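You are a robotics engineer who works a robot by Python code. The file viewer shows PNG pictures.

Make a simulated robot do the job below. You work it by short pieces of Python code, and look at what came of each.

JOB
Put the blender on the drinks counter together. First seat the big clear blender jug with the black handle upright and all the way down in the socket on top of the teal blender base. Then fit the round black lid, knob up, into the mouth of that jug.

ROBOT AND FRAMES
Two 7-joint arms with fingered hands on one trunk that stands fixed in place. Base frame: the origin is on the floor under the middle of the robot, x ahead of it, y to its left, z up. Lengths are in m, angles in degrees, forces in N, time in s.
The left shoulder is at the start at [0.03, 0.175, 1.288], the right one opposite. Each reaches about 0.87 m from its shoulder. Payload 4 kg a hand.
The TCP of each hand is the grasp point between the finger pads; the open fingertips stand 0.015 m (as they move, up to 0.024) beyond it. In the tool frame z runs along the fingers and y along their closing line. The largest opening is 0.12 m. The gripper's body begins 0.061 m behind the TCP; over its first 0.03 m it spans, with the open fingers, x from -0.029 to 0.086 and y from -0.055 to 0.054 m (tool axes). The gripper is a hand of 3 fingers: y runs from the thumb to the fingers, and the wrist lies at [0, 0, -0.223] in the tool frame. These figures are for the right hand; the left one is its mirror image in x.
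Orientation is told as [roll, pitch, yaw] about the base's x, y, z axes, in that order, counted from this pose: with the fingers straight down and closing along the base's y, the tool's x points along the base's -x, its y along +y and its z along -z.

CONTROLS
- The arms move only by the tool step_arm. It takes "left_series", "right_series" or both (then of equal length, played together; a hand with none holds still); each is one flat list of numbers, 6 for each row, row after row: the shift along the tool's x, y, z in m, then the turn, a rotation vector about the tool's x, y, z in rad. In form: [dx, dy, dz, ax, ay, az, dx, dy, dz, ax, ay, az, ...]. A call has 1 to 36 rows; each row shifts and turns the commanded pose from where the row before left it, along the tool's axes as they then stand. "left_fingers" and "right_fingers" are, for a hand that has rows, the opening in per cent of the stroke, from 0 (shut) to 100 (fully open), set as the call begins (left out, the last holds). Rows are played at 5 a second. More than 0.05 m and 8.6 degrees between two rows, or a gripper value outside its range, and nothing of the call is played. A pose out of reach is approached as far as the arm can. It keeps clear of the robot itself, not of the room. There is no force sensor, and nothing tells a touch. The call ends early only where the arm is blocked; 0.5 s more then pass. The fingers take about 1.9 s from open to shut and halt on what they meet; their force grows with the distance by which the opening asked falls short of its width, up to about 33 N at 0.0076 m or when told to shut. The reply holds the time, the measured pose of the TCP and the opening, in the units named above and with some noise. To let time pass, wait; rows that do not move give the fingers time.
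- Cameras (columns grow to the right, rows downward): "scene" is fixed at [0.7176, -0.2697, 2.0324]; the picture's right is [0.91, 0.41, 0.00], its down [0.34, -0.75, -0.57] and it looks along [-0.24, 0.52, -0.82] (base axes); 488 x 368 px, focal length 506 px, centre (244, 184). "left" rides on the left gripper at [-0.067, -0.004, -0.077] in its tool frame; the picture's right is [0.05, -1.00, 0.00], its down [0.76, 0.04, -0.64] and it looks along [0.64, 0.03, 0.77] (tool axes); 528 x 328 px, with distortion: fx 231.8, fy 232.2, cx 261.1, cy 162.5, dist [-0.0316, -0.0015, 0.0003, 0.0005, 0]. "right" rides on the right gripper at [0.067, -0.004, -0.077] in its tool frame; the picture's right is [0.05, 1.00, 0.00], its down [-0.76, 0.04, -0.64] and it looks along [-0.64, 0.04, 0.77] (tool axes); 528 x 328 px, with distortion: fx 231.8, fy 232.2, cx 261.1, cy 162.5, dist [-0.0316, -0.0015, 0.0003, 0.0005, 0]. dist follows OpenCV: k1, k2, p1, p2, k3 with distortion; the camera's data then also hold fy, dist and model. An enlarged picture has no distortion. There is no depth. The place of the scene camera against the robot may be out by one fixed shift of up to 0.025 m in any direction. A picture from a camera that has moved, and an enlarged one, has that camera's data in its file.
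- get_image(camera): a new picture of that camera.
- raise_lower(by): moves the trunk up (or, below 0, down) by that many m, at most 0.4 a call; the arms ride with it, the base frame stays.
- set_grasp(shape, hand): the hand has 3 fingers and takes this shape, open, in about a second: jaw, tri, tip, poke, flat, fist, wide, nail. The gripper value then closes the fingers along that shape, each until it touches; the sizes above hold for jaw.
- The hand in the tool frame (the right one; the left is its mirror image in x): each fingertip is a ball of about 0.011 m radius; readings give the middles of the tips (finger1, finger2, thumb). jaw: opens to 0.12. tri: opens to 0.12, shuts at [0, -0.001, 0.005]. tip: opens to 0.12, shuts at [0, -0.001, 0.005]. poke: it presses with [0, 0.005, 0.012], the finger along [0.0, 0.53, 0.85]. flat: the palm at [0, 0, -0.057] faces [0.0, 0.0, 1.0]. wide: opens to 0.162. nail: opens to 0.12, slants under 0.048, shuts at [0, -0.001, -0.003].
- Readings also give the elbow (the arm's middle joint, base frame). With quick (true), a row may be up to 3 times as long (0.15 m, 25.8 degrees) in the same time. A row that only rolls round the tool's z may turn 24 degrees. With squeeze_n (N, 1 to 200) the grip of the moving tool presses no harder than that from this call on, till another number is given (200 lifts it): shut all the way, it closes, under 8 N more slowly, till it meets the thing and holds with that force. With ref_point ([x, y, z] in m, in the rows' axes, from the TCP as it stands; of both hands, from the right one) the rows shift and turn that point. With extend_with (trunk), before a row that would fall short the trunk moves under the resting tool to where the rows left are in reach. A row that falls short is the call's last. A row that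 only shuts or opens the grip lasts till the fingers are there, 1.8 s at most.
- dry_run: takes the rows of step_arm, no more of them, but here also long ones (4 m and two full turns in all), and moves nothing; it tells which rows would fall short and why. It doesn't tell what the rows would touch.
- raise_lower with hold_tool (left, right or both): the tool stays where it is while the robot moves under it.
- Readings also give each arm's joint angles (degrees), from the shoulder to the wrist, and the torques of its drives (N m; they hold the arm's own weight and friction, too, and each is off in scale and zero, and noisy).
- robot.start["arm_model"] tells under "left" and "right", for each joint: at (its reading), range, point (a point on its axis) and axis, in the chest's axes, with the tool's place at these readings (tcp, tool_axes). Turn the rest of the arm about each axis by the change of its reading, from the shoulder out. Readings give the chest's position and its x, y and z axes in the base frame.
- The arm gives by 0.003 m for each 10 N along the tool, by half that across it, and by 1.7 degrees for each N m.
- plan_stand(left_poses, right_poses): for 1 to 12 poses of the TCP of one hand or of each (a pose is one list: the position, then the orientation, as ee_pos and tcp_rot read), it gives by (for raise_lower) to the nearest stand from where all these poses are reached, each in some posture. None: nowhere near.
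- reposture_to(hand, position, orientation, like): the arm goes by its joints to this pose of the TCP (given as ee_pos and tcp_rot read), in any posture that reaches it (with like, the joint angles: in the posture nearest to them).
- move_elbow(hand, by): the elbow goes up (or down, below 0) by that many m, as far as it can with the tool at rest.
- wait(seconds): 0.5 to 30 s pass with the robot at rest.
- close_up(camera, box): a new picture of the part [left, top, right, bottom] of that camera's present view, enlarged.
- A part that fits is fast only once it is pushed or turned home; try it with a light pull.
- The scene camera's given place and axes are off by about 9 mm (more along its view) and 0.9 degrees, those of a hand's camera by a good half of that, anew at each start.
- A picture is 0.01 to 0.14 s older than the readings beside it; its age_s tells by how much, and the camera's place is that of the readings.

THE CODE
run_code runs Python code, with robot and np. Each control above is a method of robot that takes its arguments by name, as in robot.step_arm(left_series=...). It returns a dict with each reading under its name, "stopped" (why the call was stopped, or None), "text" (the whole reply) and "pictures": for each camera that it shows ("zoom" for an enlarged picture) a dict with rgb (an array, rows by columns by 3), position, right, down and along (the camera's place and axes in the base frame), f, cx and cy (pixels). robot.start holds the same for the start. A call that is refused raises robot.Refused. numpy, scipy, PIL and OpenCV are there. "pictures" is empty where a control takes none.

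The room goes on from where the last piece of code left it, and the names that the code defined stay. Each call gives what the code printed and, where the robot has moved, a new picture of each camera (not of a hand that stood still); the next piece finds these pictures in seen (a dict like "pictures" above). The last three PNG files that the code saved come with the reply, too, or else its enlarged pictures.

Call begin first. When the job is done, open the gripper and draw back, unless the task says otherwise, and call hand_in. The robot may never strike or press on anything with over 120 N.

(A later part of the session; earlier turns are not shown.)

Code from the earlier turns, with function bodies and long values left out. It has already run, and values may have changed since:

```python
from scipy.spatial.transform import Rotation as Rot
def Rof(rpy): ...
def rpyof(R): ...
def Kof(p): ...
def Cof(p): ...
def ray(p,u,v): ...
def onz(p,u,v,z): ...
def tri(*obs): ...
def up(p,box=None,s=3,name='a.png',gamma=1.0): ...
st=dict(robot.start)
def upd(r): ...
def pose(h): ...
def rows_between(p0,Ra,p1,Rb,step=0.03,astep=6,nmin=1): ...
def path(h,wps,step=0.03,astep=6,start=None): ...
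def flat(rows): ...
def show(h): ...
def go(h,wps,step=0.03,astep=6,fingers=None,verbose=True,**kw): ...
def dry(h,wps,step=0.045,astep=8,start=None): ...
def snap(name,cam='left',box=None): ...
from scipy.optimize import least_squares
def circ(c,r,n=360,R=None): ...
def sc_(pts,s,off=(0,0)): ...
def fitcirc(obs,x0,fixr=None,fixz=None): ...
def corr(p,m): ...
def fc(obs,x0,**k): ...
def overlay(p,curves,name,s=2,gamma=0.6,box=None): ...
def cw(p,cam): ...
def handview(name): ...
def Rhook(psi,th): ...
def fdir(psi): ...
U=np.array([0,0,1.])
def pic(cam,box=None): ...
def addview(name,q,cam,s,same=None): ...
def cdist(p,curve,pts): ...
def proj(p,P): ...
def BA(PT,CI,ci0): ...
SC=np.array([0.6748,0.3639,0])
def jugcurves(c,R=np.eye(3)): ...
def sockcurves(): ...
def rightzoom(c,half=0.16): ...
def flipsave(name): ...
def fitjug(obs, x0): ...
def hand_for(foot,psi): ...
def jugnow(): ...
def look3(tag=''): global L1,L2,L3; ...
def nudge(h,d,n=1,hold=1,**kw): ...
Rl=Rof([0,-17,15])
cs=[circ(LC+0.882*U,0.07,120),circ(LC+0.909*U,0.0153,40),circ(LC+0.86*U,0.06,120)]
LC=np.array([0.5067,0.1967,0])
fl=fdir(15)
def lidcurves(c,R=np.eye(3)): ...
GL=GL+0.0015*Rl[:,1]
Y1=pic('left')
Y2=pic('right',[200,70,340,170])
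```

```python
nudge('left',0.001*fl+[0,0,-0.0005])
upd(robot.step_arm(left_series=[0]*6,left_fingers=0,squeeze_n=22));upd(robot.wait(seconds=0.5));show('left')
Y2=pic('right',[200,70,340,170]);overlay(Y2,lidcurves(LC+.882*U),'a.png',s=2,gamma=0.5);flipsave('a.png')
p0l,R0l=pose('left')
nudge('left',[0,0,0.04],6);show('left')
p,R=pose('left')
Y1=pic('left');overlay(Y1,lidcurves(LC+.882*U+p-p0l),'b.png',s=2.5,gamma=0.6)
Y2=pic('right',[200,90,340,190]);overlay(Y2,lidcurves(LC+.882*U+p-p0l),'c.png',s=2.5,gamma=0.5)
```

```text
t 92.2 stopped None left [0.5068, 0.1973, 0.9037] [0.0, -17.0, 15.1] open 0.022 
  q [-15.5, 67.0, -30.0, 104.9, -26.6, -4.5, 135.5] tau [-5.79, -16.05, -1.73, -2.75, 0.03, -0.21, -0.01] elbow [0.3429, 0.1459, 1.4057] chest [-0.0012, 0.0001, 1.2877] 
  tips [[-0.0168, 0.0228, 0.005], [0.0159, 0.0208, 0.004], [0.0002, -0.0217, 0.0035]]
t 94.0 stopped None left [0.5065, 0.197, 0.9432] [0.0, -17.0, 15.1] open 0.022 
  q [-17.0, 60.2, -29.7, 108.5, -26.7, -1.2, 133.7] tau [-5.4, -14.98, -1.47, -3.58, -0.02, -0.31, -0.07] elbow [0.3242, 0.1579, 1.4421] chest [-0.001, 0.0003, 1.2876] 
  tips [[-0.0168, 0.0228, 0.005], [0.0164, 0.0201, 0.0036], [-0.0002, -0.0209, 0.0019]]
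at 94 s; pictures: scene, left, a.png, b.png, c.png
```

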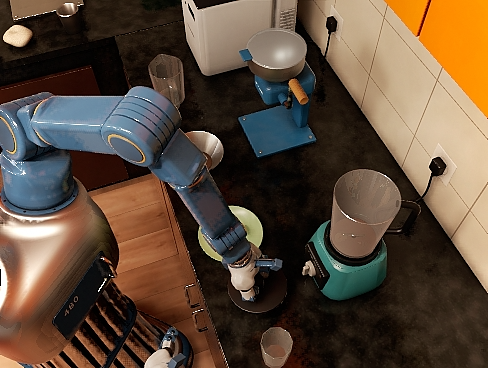

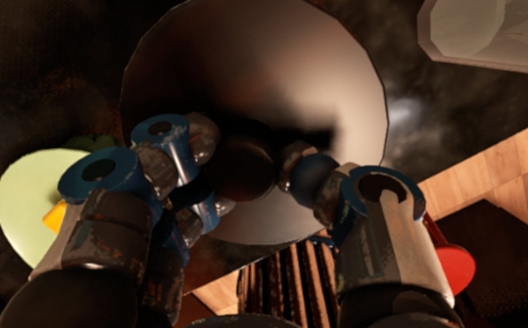

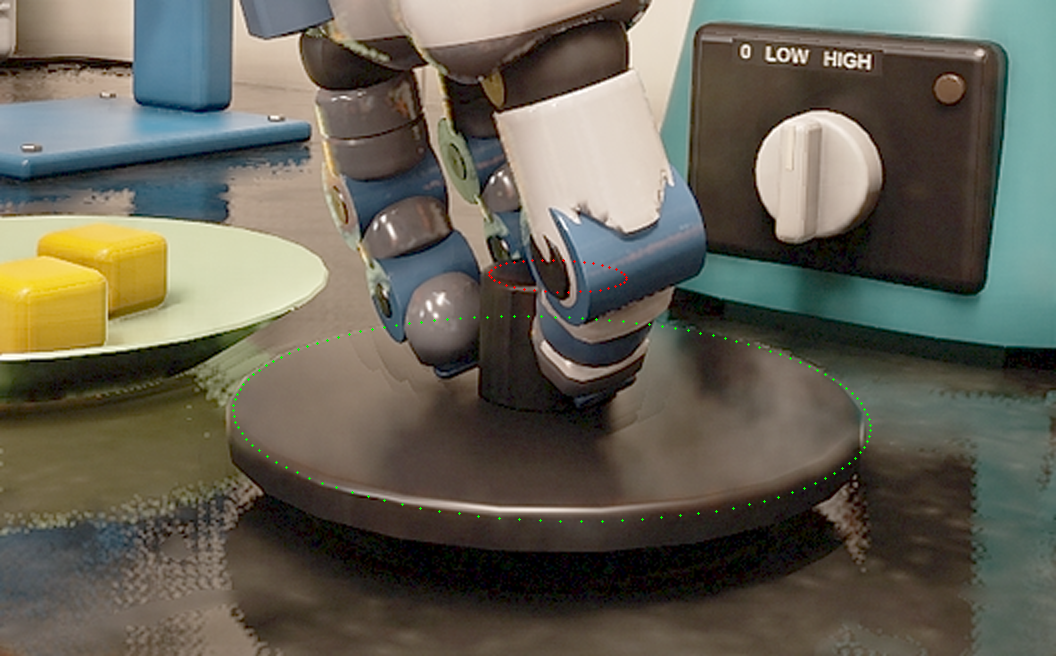

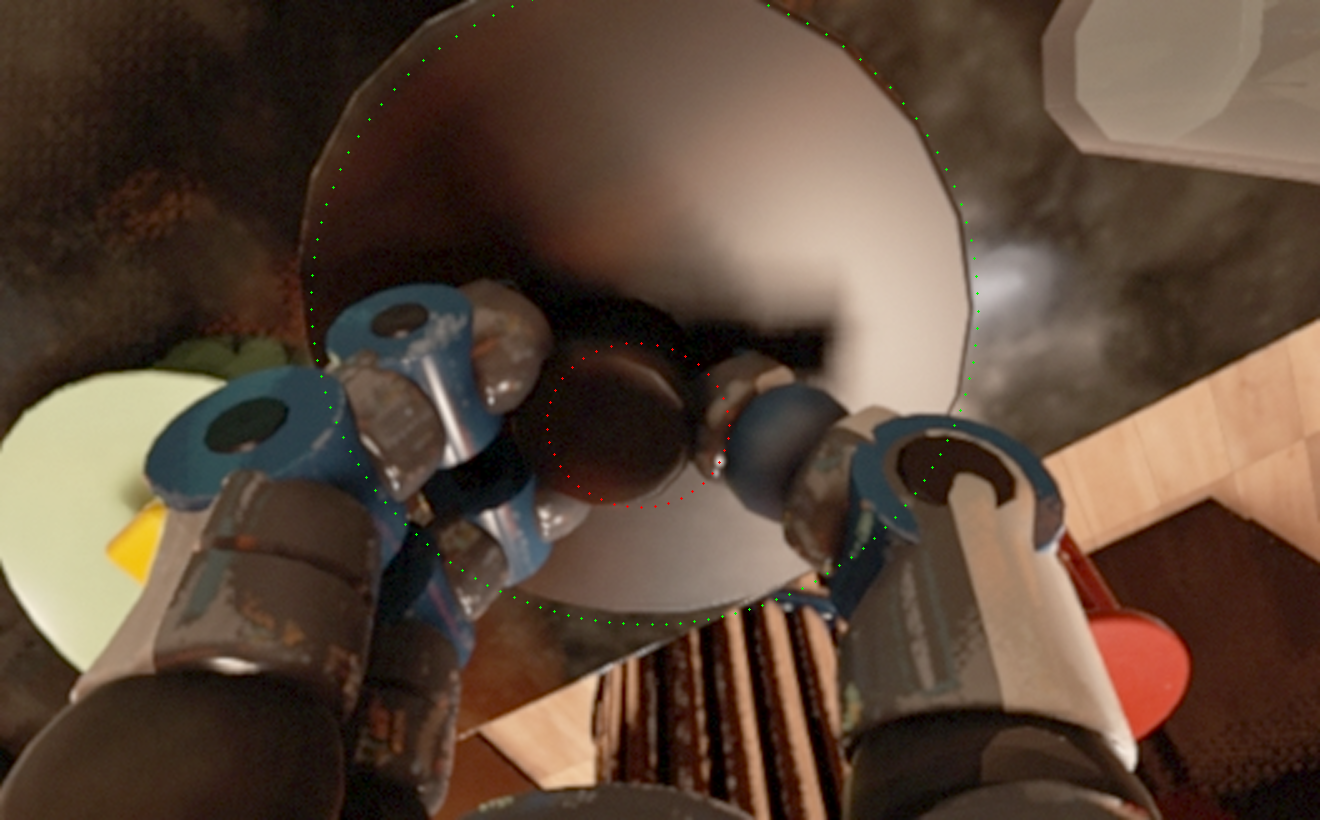

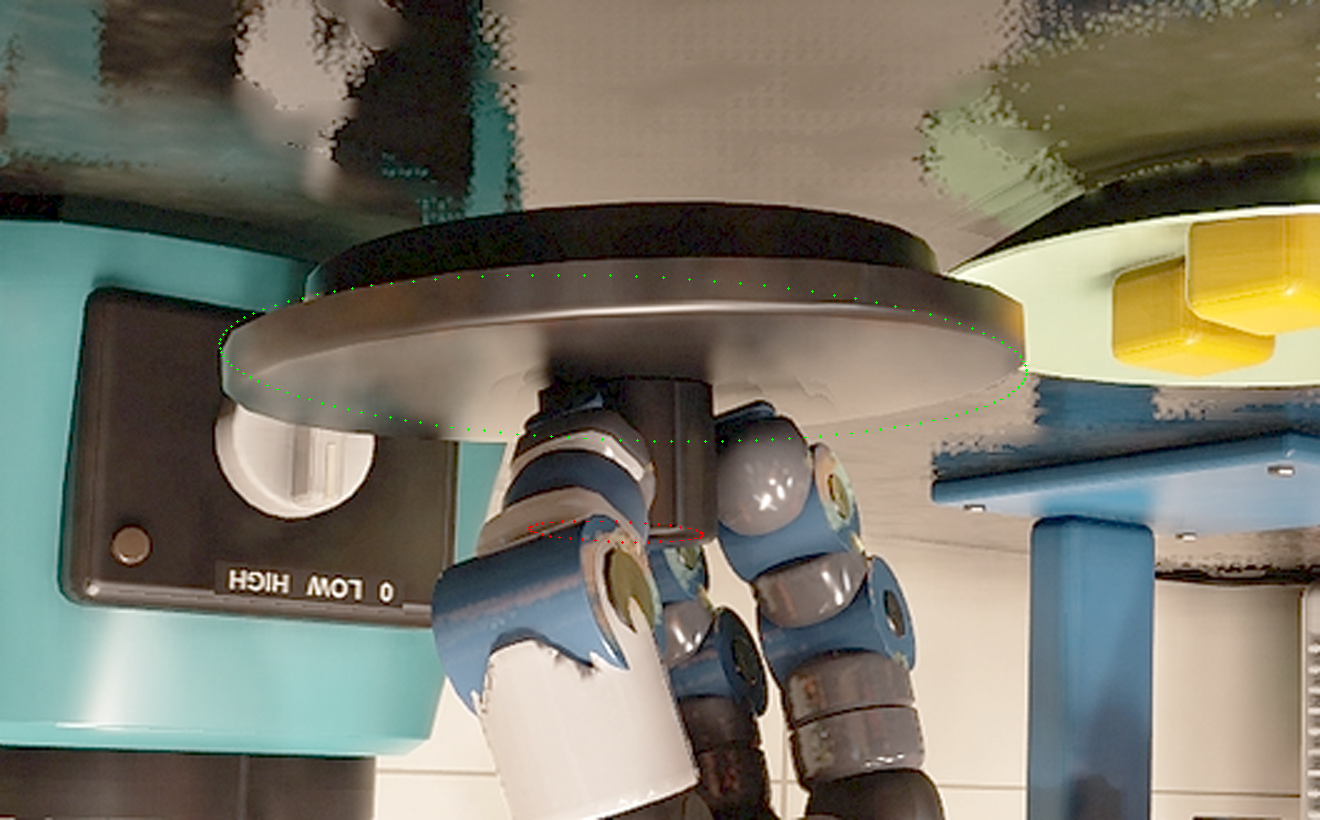

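```python
def fitlid(obs,x0):
    def res(x):
        R=Rot.from_rotvec([x[3],x[4],0]).as_matrix();c=x[:3];r=[]
        cur=dict(top=circ(c-0.0007*R[:,2],0.0695,120,R),low=circ(c-0.0085*R[:,2],0.0695,120,R),knob=circ(c+0.0275*R[:,2],0.0151,60,R))
        for p,s,d in obs:
            k=1/(0.3*p['f']/(505 if p['position'][2]>1.9 else 232)+0.4)
            for n in d:r+=list(k*cdist(p,cur[n],sc_(d[n],s)))
        return np.array(r)
    s=least_squares(res,x0,loss='soft_l1',x_scale=0.01);x=s.x
    R=Rot.from_rotvec([x[3],x[4],0]).as_matrix()
    print('lid top',x[:3],'axis',R[:,2],'tilt',round(np.degrees(np.arccos(R[2,2])),2),'rms',round(np.sqrt(np.mean(s.fun**2)),2))
    return x,R
oL=(Y1,2.5,dict(top=[(302,260),(313,177),(355,92),(428,20),(840,45),(915,123),(960,215),(972,308),(958,400),(770,595),(680,612),(590,610)],knob=[(668,385),(688,430),(668,480),(620,503)]))
oR=(Y2,2.5,dict(top=[(222,378),(300,348),(420,325),(560,313),(700,309),(830,311),(960,326),(1022,355),(250,410),(330,426),(440,438),(880,428),(980,400)],low=[(260,308),(400,277),(530,263),(700,256),(830,262),(960,280)],knob=[(716,533),(680,542)]))
xl,Rlid=fitlid([oL,oR],[.507,.197,.922,0,0]);fitlid([oR],xl);fitlid([oL],xl)
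p,R=pose('left');lh_p=R.T@(xl[:3]-p);lh_ax=R.T@Rlid[:,2];print(lh_p,lh_ax)
def hand_lid(top,yaw):
    R=Rof([0,-17,yaw]);ax=R@lh_ax
    c=np.cross(ax,U);R=Rot.from_rotvec(c/np.linalg.norm(c)*np.arcsin(np.linalg.norm(c))).as_matrix()@R
    return np.array(top)-R@lh_p,R
for z in (1.24,1.19):
    q,Rq=hand_lid(SC+z*U,16);print(q,rpyof(Rq),np.linalg.norm(q-0.223*Rq[:,2]-[0.03,0.175,1.388]));print(robot.plan_stand(left_poses=[list(q)+list(rpyof(Rq))])['text'])
```

```text
lid top [0.5072 0.2011 0.9234] axis [-0.0581  0.0499  0.9971] tilt 4.39 rms 1.68
lid top [0.5053 0.195  0.9252] axis [-0.051   0.0437  0.9977] tilt 3.85 rms 1.11
lid top [0.5072 0.2015 0.9241] axis [-0.0586  0.071   0.9958] tilt 5.28 rms 1.07
[0.0041 0.0038 0.0194] [-0.2503  0.0633 -0.9661]
[0.6754 0.3588 1.2595] [  3.7478 -14.4955  14.9822] 0.6213704603895707
by: None
[0.6754 0.3588 1.2095] [  3.7478 -14.4955  14.9822] 0.6163633762069722
by: None
at 94 s; pictures: scene
```

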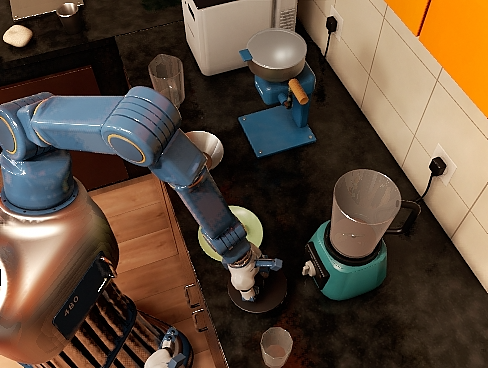

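```python
lh_ax=R.T@np.array([-0.053,0.047,0.9975]);lh_ax/=np.linalg.norm(lh_ax)
upd(robot.raise_lower(by=0.13));show('left');show('right')
for yaw in (16,3):
    w=[hand_lid([0.51,0.22,1.26],yaw),hand_lid(SC+1.245*U,yaw),hand_lid(SC+1.18*U,yaw)]
    print(yaw,w[1][0],rpyof(w[1][1]));dry('left',w)
```

```text
t 96.2 stopped None left [0.5068, 0.1965, 1.0728] [0.0, -17.0, 15.1] open 0.0219 
  q [-17.1, 60.3, -29.8, 108.4, -33.5, -1.2, 140.6] tau [-5.64, -15.57, -1.21, -3.21, -0.1, -0.19, -0.06] elbow [0.3224, 0.1543, 1.5693] chest [0.0009, -0.0008, 1.4175] 
  tips [[-0.0169, 0.0231, 0.0038], [0.0164, 0.0201, 0.0036], [0.0003, -0.0201, 0.0029]]
t 96.2 stopped None right [0.4675, -0.0298, 1.1099] [0.4, -44.9, 75.5] open 0.12 
  q [38.5, 65.7, 37.0, 110.0, -40.5, 11.4, -149.1] tau [-4.36, -15.98, 9.24, 1.67, 0.35, -0.38, 0.03] elbow [0.2886, -0.3798, 1.458] chest [0.0009, -0.0008, 1.4175] 
  tips [[0.0155, 0.0693, 0.0057], [-0.0146, 0.0697, 0.0047], [-0.0004, -0.0724, 0.0034]]
16 [0.6753 0.3588 1.2646] [  3.5085 -14.7388  15.0401]
12 every row is in reach
left fingertips at the last pose, as now bent (base frame): [[0.685, 0.385, 1.202], [0.655, 0.374, 1.193], [0.681, 0.339, 1.196]]
3 [0.6741 0.3589 1.2646] [  3.5085 -14.7388   2.0401]
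12 every row is in reach
left fingertips at the last pose, as now bent (base frame): [[0.69, 0.382, 1.202], [0.658, 0.378, 1.194], [0.675, 0.338, 1.196]]
at 96 s; pictures: scene, right, left
```

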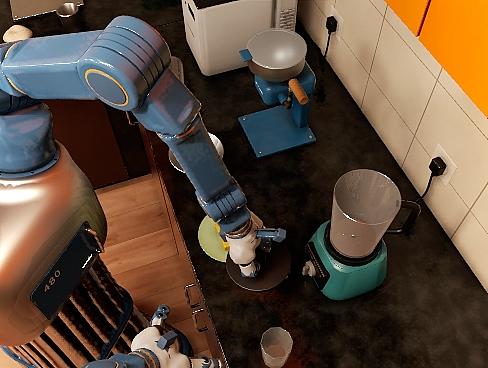

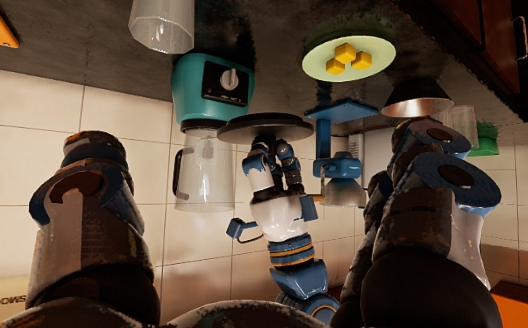

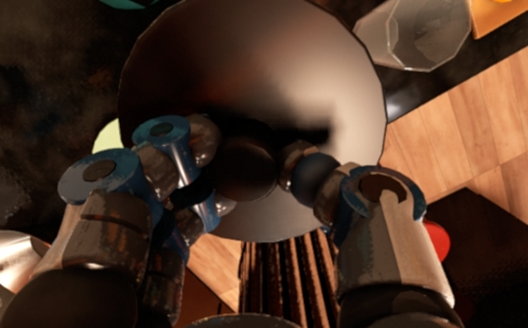

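```python
w=[hand_lid([0.51,0.22,1.25],10),hand_lid(SC+1.245*U,8)]
go('left',w,step=0.018,astep=3)
wr=[([0.56,0.04,1.17],[0,-48,72]),([0.615,0.125,1.185],[0,-48,74])]
r=dry('right',wr)
if 'every row' in r['text']: go('right',wr)
upd(robot.wait(seconds=0.5))
def lidnow():
    p,R=pose('left');ax=R@lh_ax;return p+R@lh_p,Rot.from_rotvec(np.cross(U,ax)).as_matrix()
ZR=1.1815
def looklid():
    global Y1,Y2,Y3
    c,Rl_=lidnow();print('lid by hand',c,Rl_[:,2]);cs=lidcurves(c,Rl_)+[circ(SC+ZR*U,0.0672,120)]
    Y1=pic('left');overlay(Y1,cs,'a.png',s=2.5,gamma=0.6)
    Y2=rightzoom(SC+1.21*U,0.07);overlay(Y2,cs,'b.png',s=2.5,gamma=0.6)
    Y3=pic('scene',[315,130,435,240]);overlay(Y3,cs,'c.png',s=2.5,gamma=0.55)
looklid()
```

```text
t 101.5 stopped None left [0.6742, 0.359, 1.2663] [3.7, -14.9, 6.6] open 0.0216 
  q [10.2, 56.1, -6.1, 48.2, -18.8, 56.7, 89.6] tau [-7.2, -20.45, 0.66, -6.56, -0.19, -0.45, -0.06] elbow [0.3213, 0.2818, 1.544] chest [0.0008, -0.0006, 1.4179] 
  tips [[-0.0161, 0.0231, 0.0039], [0.0157, 0.0189, 0.0041], [0.0003, -0.0201, 0.0029]]
6 every row is in reach
right fingertips at the last pose, as now bent (base frame): [[0.545, 0.14, 1.171], [0.551, 0.159, 1.193], [0.684, 0.109, 1.184]]
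t 103.7 stopped None right [0.6142, 0.1274, 1.1843] [-0.2, -47.9, 74.4] open 0.12 
  q [12.4, 78.2, 44.0, 71.1, -35.0, 27.9, -141.8] tau [-4.68, -19.83, 9.97, -0.4, 0.55, -0.44, 0.0] elbow [0.361, -0.2299, 1.4399] chest [0.0007, 0.0005, 1.4183] 
  tips [[0.0155, 0.0693, 0.0057], [-0.0146, 0.0697, 0.0047], [-0.0004, -0.0724, 0.0034]]
lid by hand [0.6746 0.3643 1.2471] [-0.0042 -0.0037  1.    ]
at 104 s; pictures: scene, right, left, a.png, b.png, c.png
```

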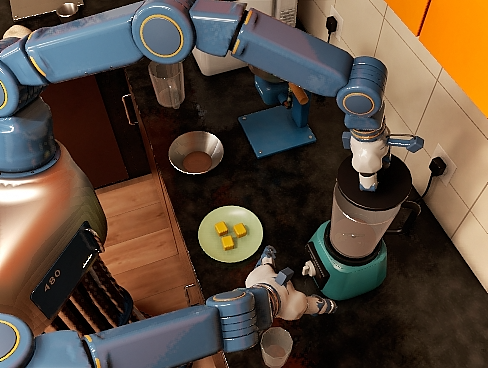

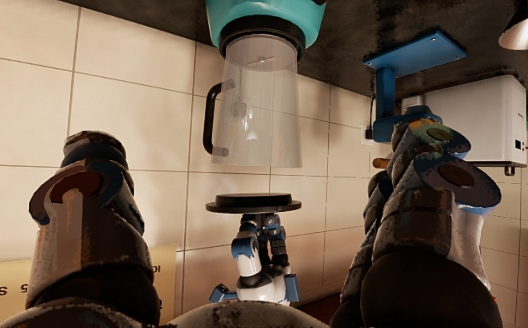

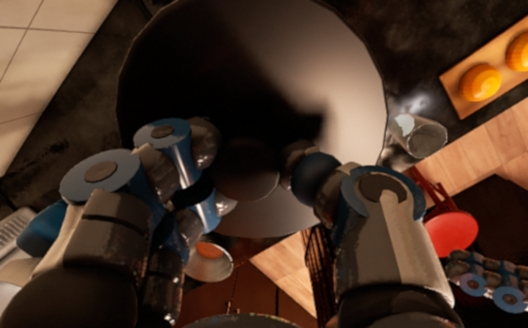

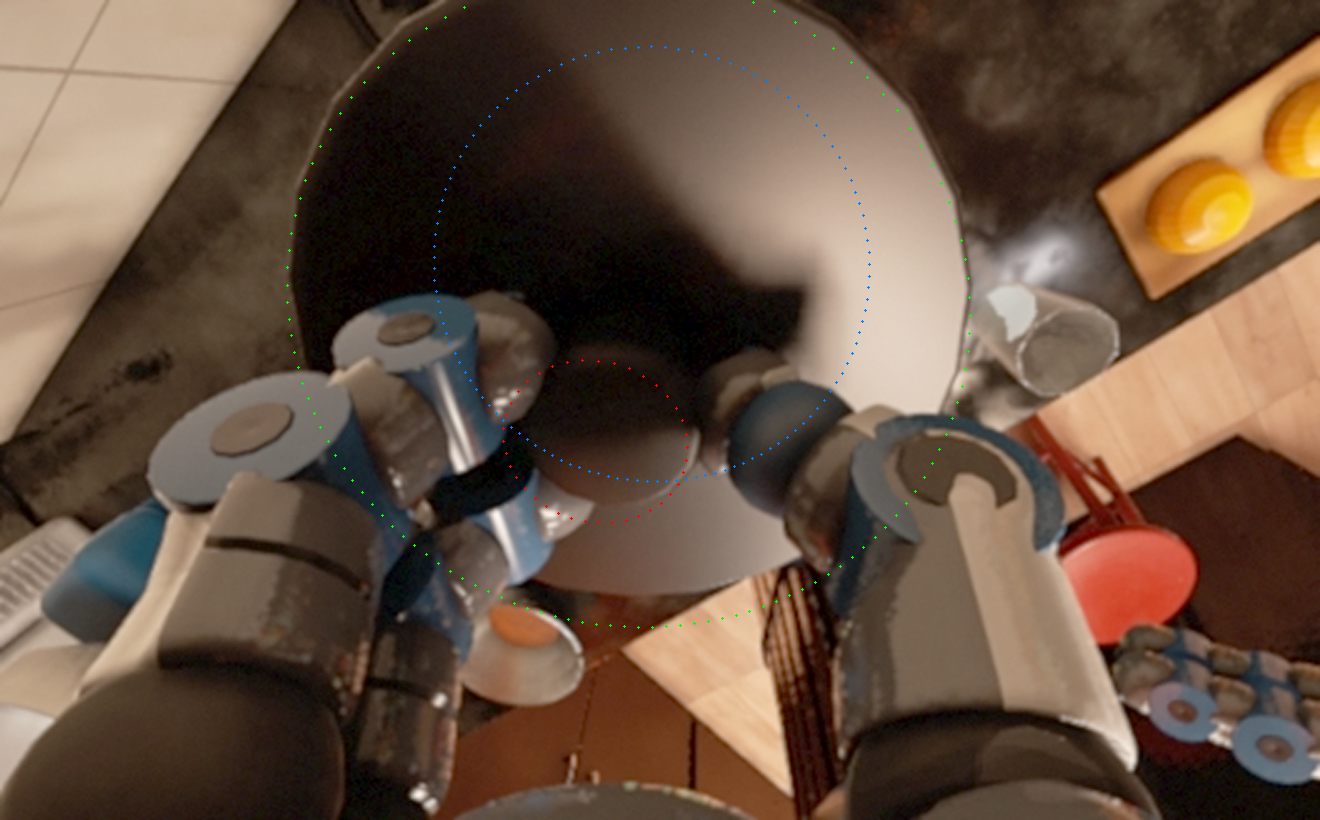

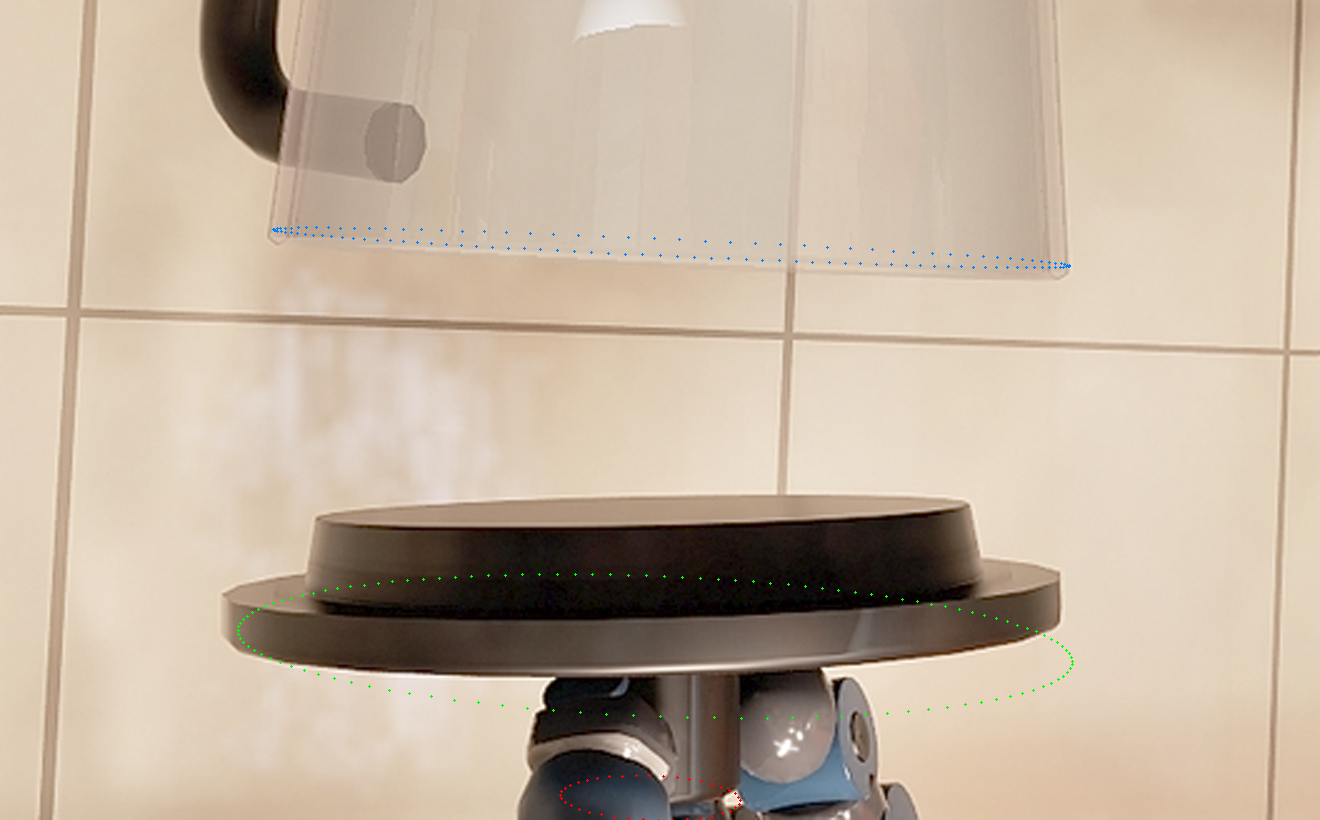

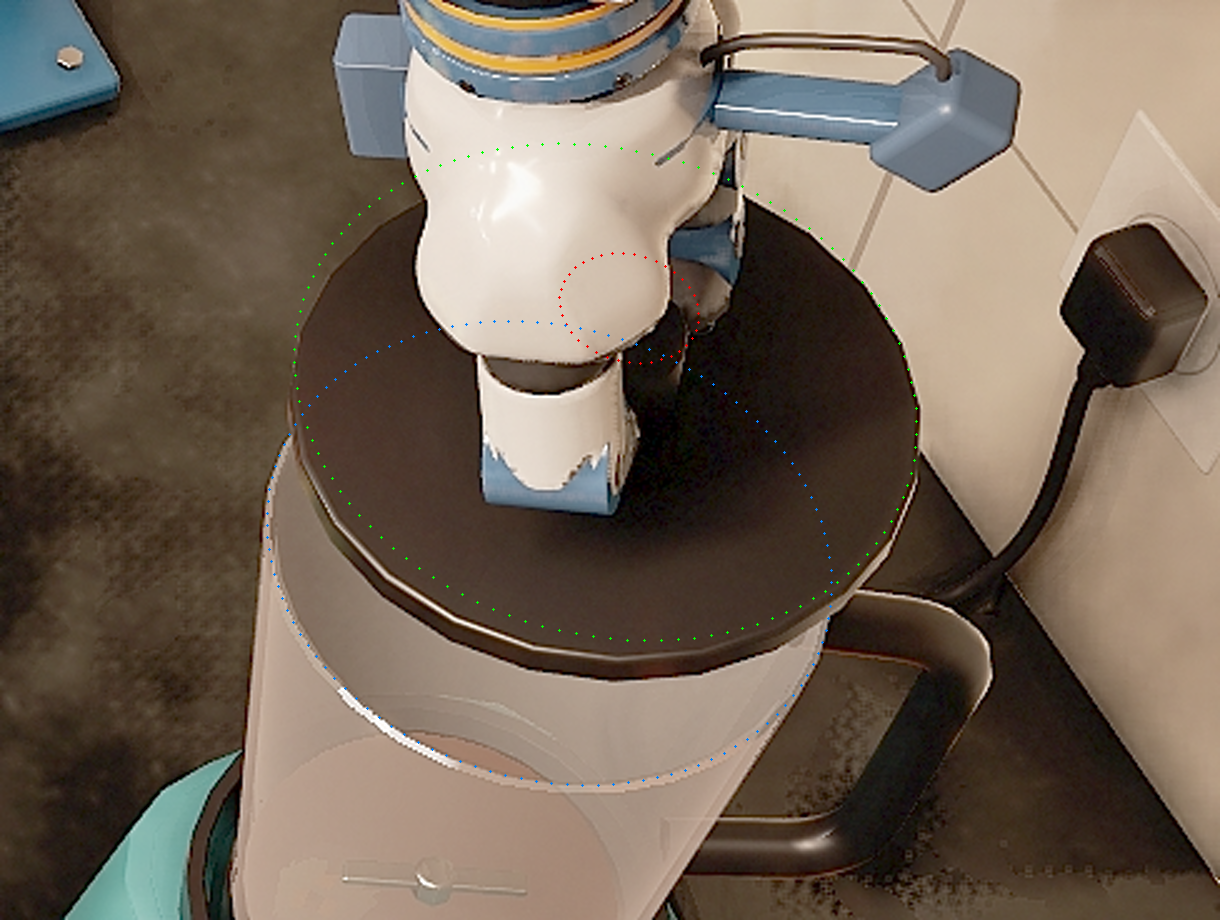

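```python
oL=(Y1,2.5,dict(top=[(292,280),(298,190),(332,100),(400,25),(840,25),(910,100),(958,195),(970,290),(957,385),(780,567),(690,592),(600,593),(540,583)],knob=[(698,440),(680,480),(640,502),(600,503)]))
oR=(Y2,2.5,dict(top=[(222,637),(270,658),(400,671),(520,673),(660,672),(850,660),(980,644),(1058,622)],low=[(222,596),(270,609),(400,617),(520,618),(700,614),(850,607),(980,596),(1060,572),(1020,561),(280,576)]))
oS=(Y3,2.5,dict(top=[(292,400),(305,310),(345,255),(420,203),(760,203),(830,248),(895,330),(920,420),(910,500),(865,570),(790,628),(700,655),(610,657),(520,642),(430,603),(360,545),(310,470)]))
xl,Rlid=fitlid([oL,oR,oS],[.675,.364,1.245,0,0]);fitlid([oR],xl);fitlid([oL],xl);fitlid([oS],xl);fitlid([oR,oS],xl)
print(fitcirc([(Y3,sc_([(263,510),(272,585),(310,665),(380,730),(470,775),(580,792),(680,782),(760,742),(815,672)],2.5))],[.675,.364,1.18,.067],fixz=1.182))
for uv in [(268,236),(1070,270)]:
    o,w=ray(Y2,*sc_(uv,2.5));t=(SC+1.18*U-o)@w;print(o+t*w)
```

```text
lid top [0.6776 0.3632 1.2455] axis [-0.0749 -0.0333  0.9966] tilt 4.7 rms 1.6
lid top [0.6758 0.3599 1.2457] axis [-0.0805 -0.0464  0.9957] tilt 5.33 rms 0.51
lid top [0.6779 0.3633 1.2455] axis [-0.0713 -0.035   0.9968] tilt 4.56 rms 0.77
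lid top [0.6762 0.3561 1.2519] axis [-0.0701 -0.0284  0.9971] tilt 4.34 rms 0.51
lid top [0.6761 0.3608 1.2458] axis [-0.0796 -0.045   0.9958] tilt 5.25 rms 0.62
(array([0.6752, 0.3616, 1.18  , 0.068 ]), np.float64(0.0003506213283578778))
[0.7357 0.3337 1.1827]
[0.6076 0.3686 1.1822]
at 104 s; pictures: none, as the robot has not moved
```

```python
p,R=pose('left');lh_p=R.T@(np.array([0.677,0.3618,1.2456])-p);lh_ax=R.T@np.array([-0.077,-0.04,0.9962])
RC=np.array([0.6755,0.3622,0]);ZR=1.182
def level_to(top,frac=1.0):
    p,R=pose('left');ax=R@lh_ax;c=np.cross(ax,U)
    R=Rot.from_rotvec(frac*c/np.linalg.norm(c)*np.arcsin(np.linalg.norm(c))).as_matrix()@R
    return np.array(top)-R@lh_p,R
w=[level_to(RC+1.21*U),level_to(RC+1.183*U)];print(w[0][0],rpyof(w[0][1]),np.linalg.norm(w[0][0]-0.223*w[0][1][:,2]-[0.0304,0.1745,1.418]))
r=dry('left',w,step=0.01)
```

```text
[0.6743 0.3604 1.2312] [  1.9009 -10.3417   6.995 ] 0.6304012675557434
7 every row is in reach
left fingertips at the last pose, as now bent (base frame): [[0.686, 0.384, 1.203], [0.656, 0.376, 1.197], [0.677, 0.339, 1.2]]
at 104 s; pictures: scene
```

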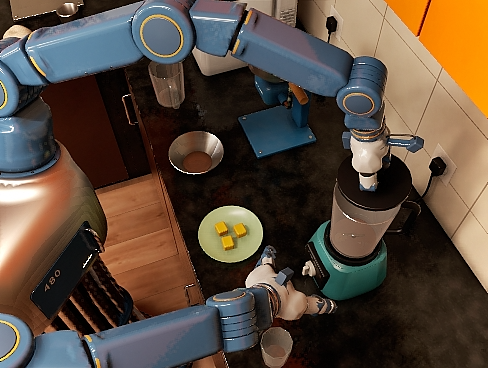

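```python
go('left',w[:1],step=0.007,astep=1.2)
def looklid():
    global Y1,Y2,Y3
    c,Rl_=lidnow();print('lid by hand',c,Rl_[:,2]);cs=lidcurves(c,Rl_)+[circ(RC+ZR*U,0.0675,120)]
    Y1=pic('left');overlay(Y1,cs,'a.png',s=2.5,gamma=0.6)
    Y2=rightzoom(RC+1.195*U,0.06);overlay(Y2,cs,'b.png',s=2.5,gamma=0.6)
    Y3=pic('scene',[315,140,435,250]);overlay(Y3,cs,'c.png',s=2.5,gamma=0.55)
looklid()
```

```text
t 105.8 stopped None left [0.6739, 0.3595, 1.2301] [1.7, -9.9, 7.1] open 0.0215 
  q [12.5, 64.5, -4.9, 36.2, -16.7, 64.6, 86.7] tau [-7.56, -20.49, 0.73, -6.73, -0.17, -0.35, -0.02] elbow [0.3404, 0.281, 1.4955] chest [0.0021, -0.0004, 1.4162] 
  tips [[-0.015, 0.0228, 0.0042], [0.0157, 0.0189, 0.0041], [0.0003, -0.0212, 0.0026]]
lid by hand [0.6749 0.3612 1.2088] [0.0072 0.0044 1.    ]
at 106 s; pictures: scene, left, a.png, b.png, c.png
```

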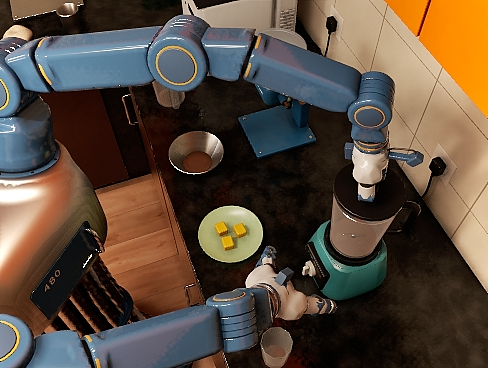

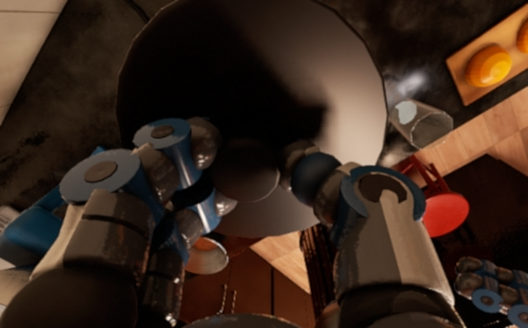

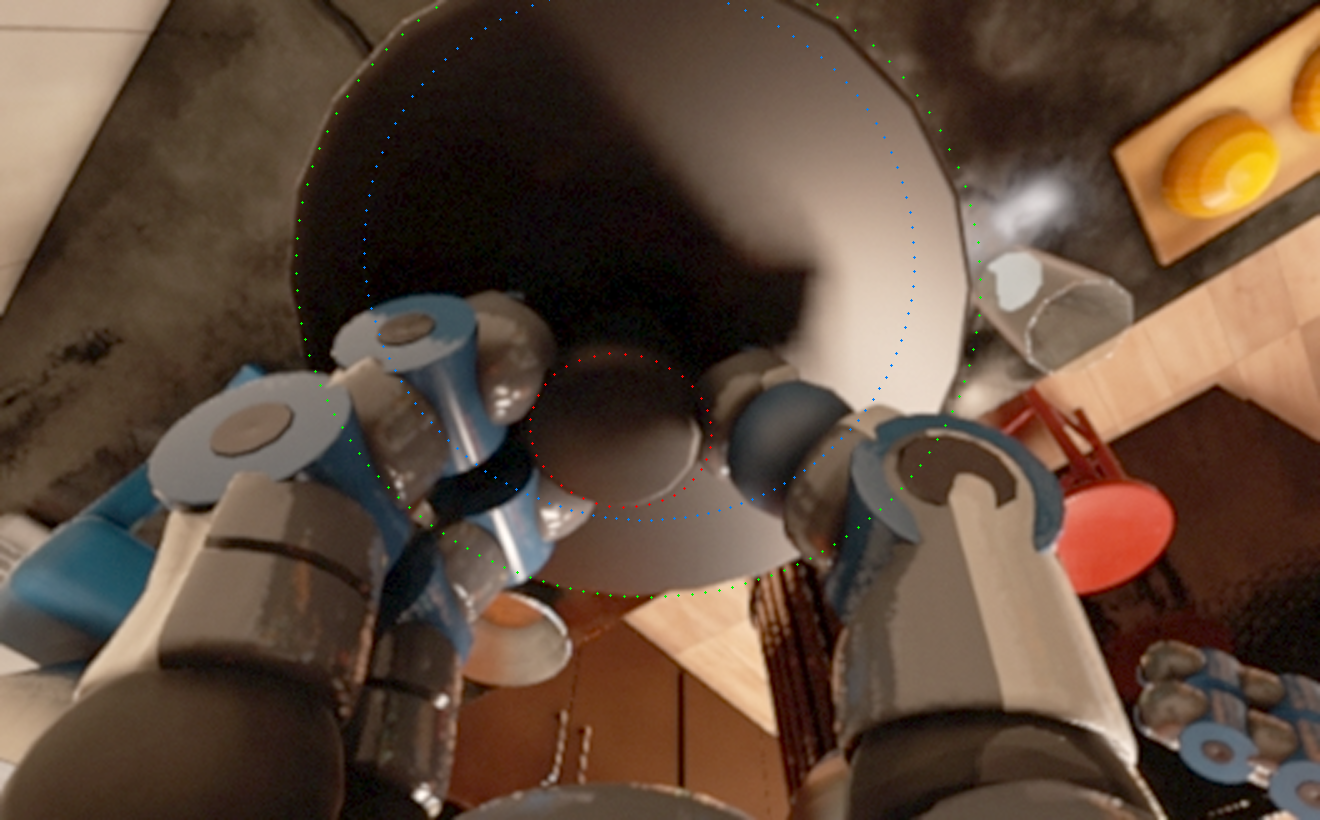

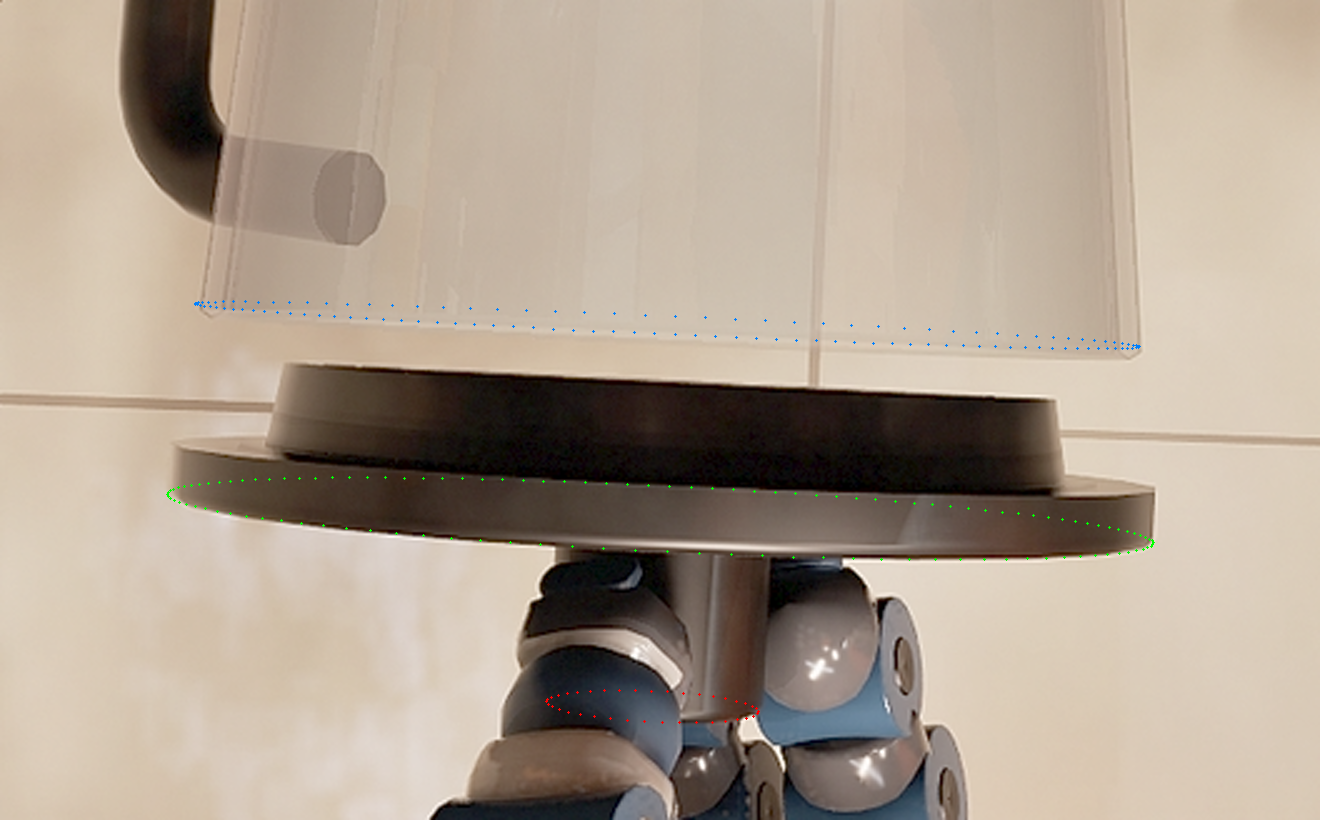

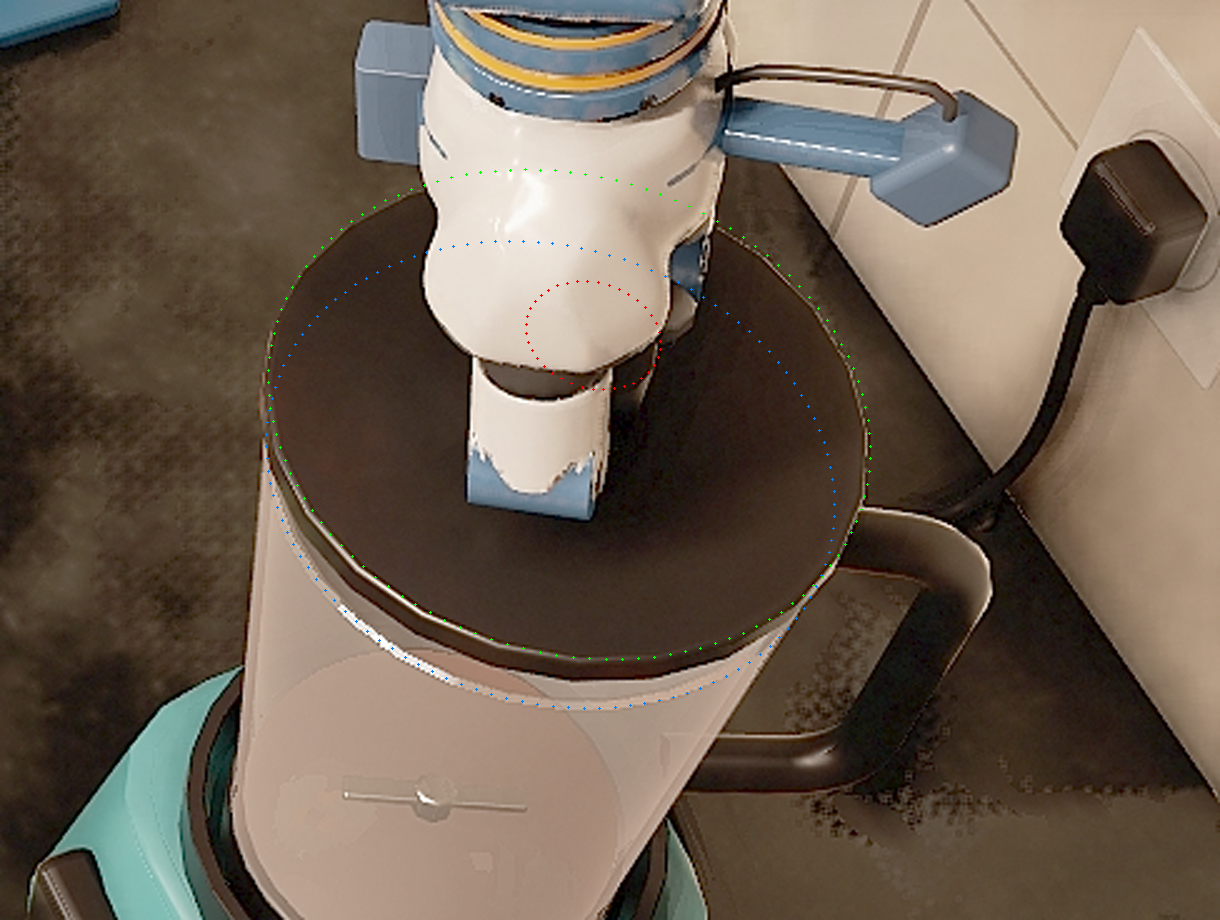

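```python
t0=np.array(st['left_joint torques'])
nudge('left',[0.0003,0.002,-0.013],4);print(lidnow()[0],st['left_joint torques'])
for i in range(7):
    nudge('left',[0,0,-0.002]);t=st['left_joint torques'];print(lidnow()[0],st['left_tcp_rot'],t)
    if t[1]>t0[1]+4.5:break
looklid()
```

```text
[0.6758 0.3642 1.196 ] [-6.96, -20.73, 0.98, -7.07, -0.04, -0.3, -0.07]
[0.6748 0.3622 1.1946] [1.7, -10.0, 7.1] [-6.98, -20.72, 0.59, -6.41, -0.08, -0.33, 0.0]
[0.6762 0.364  1.1921] [1.7, -10.0, 7.1] [-6.78, -20.63, 0.8, -6.74, -0.09, -0.28, -0.07]
[0.6758 0.3623 1.1916] [1.7, -10.0, 7.1] [-6.72, -20.41, 0.71, -6.77, -0.1, -0.34, -0.04]
[0.6763 0.3624 1.1912] [1.8, -10.2, 7.1] [-6.49, -18.08, 0.78, -5.97, 0.04, 0.01, -0.07]
[0.6757 0.3618 1.1899] [1.8, -10.3, 7.1] [-5.72, -16.3, 0.3, -4.89, 0.07, 0.08, -0.07]
[0.6756 0.3619 1.1898] [2.0, -10.3, 7.1] [-5.36, -14.43, 0.19, -2.96, 0.13, 0.11, 0.07]
lid by hand [0.6756 0.3619 1.1898] [ 0.0009 -0.0016  1.    ]
at 110 s; pictures: scene, left, a.png, b.png, c.png
```

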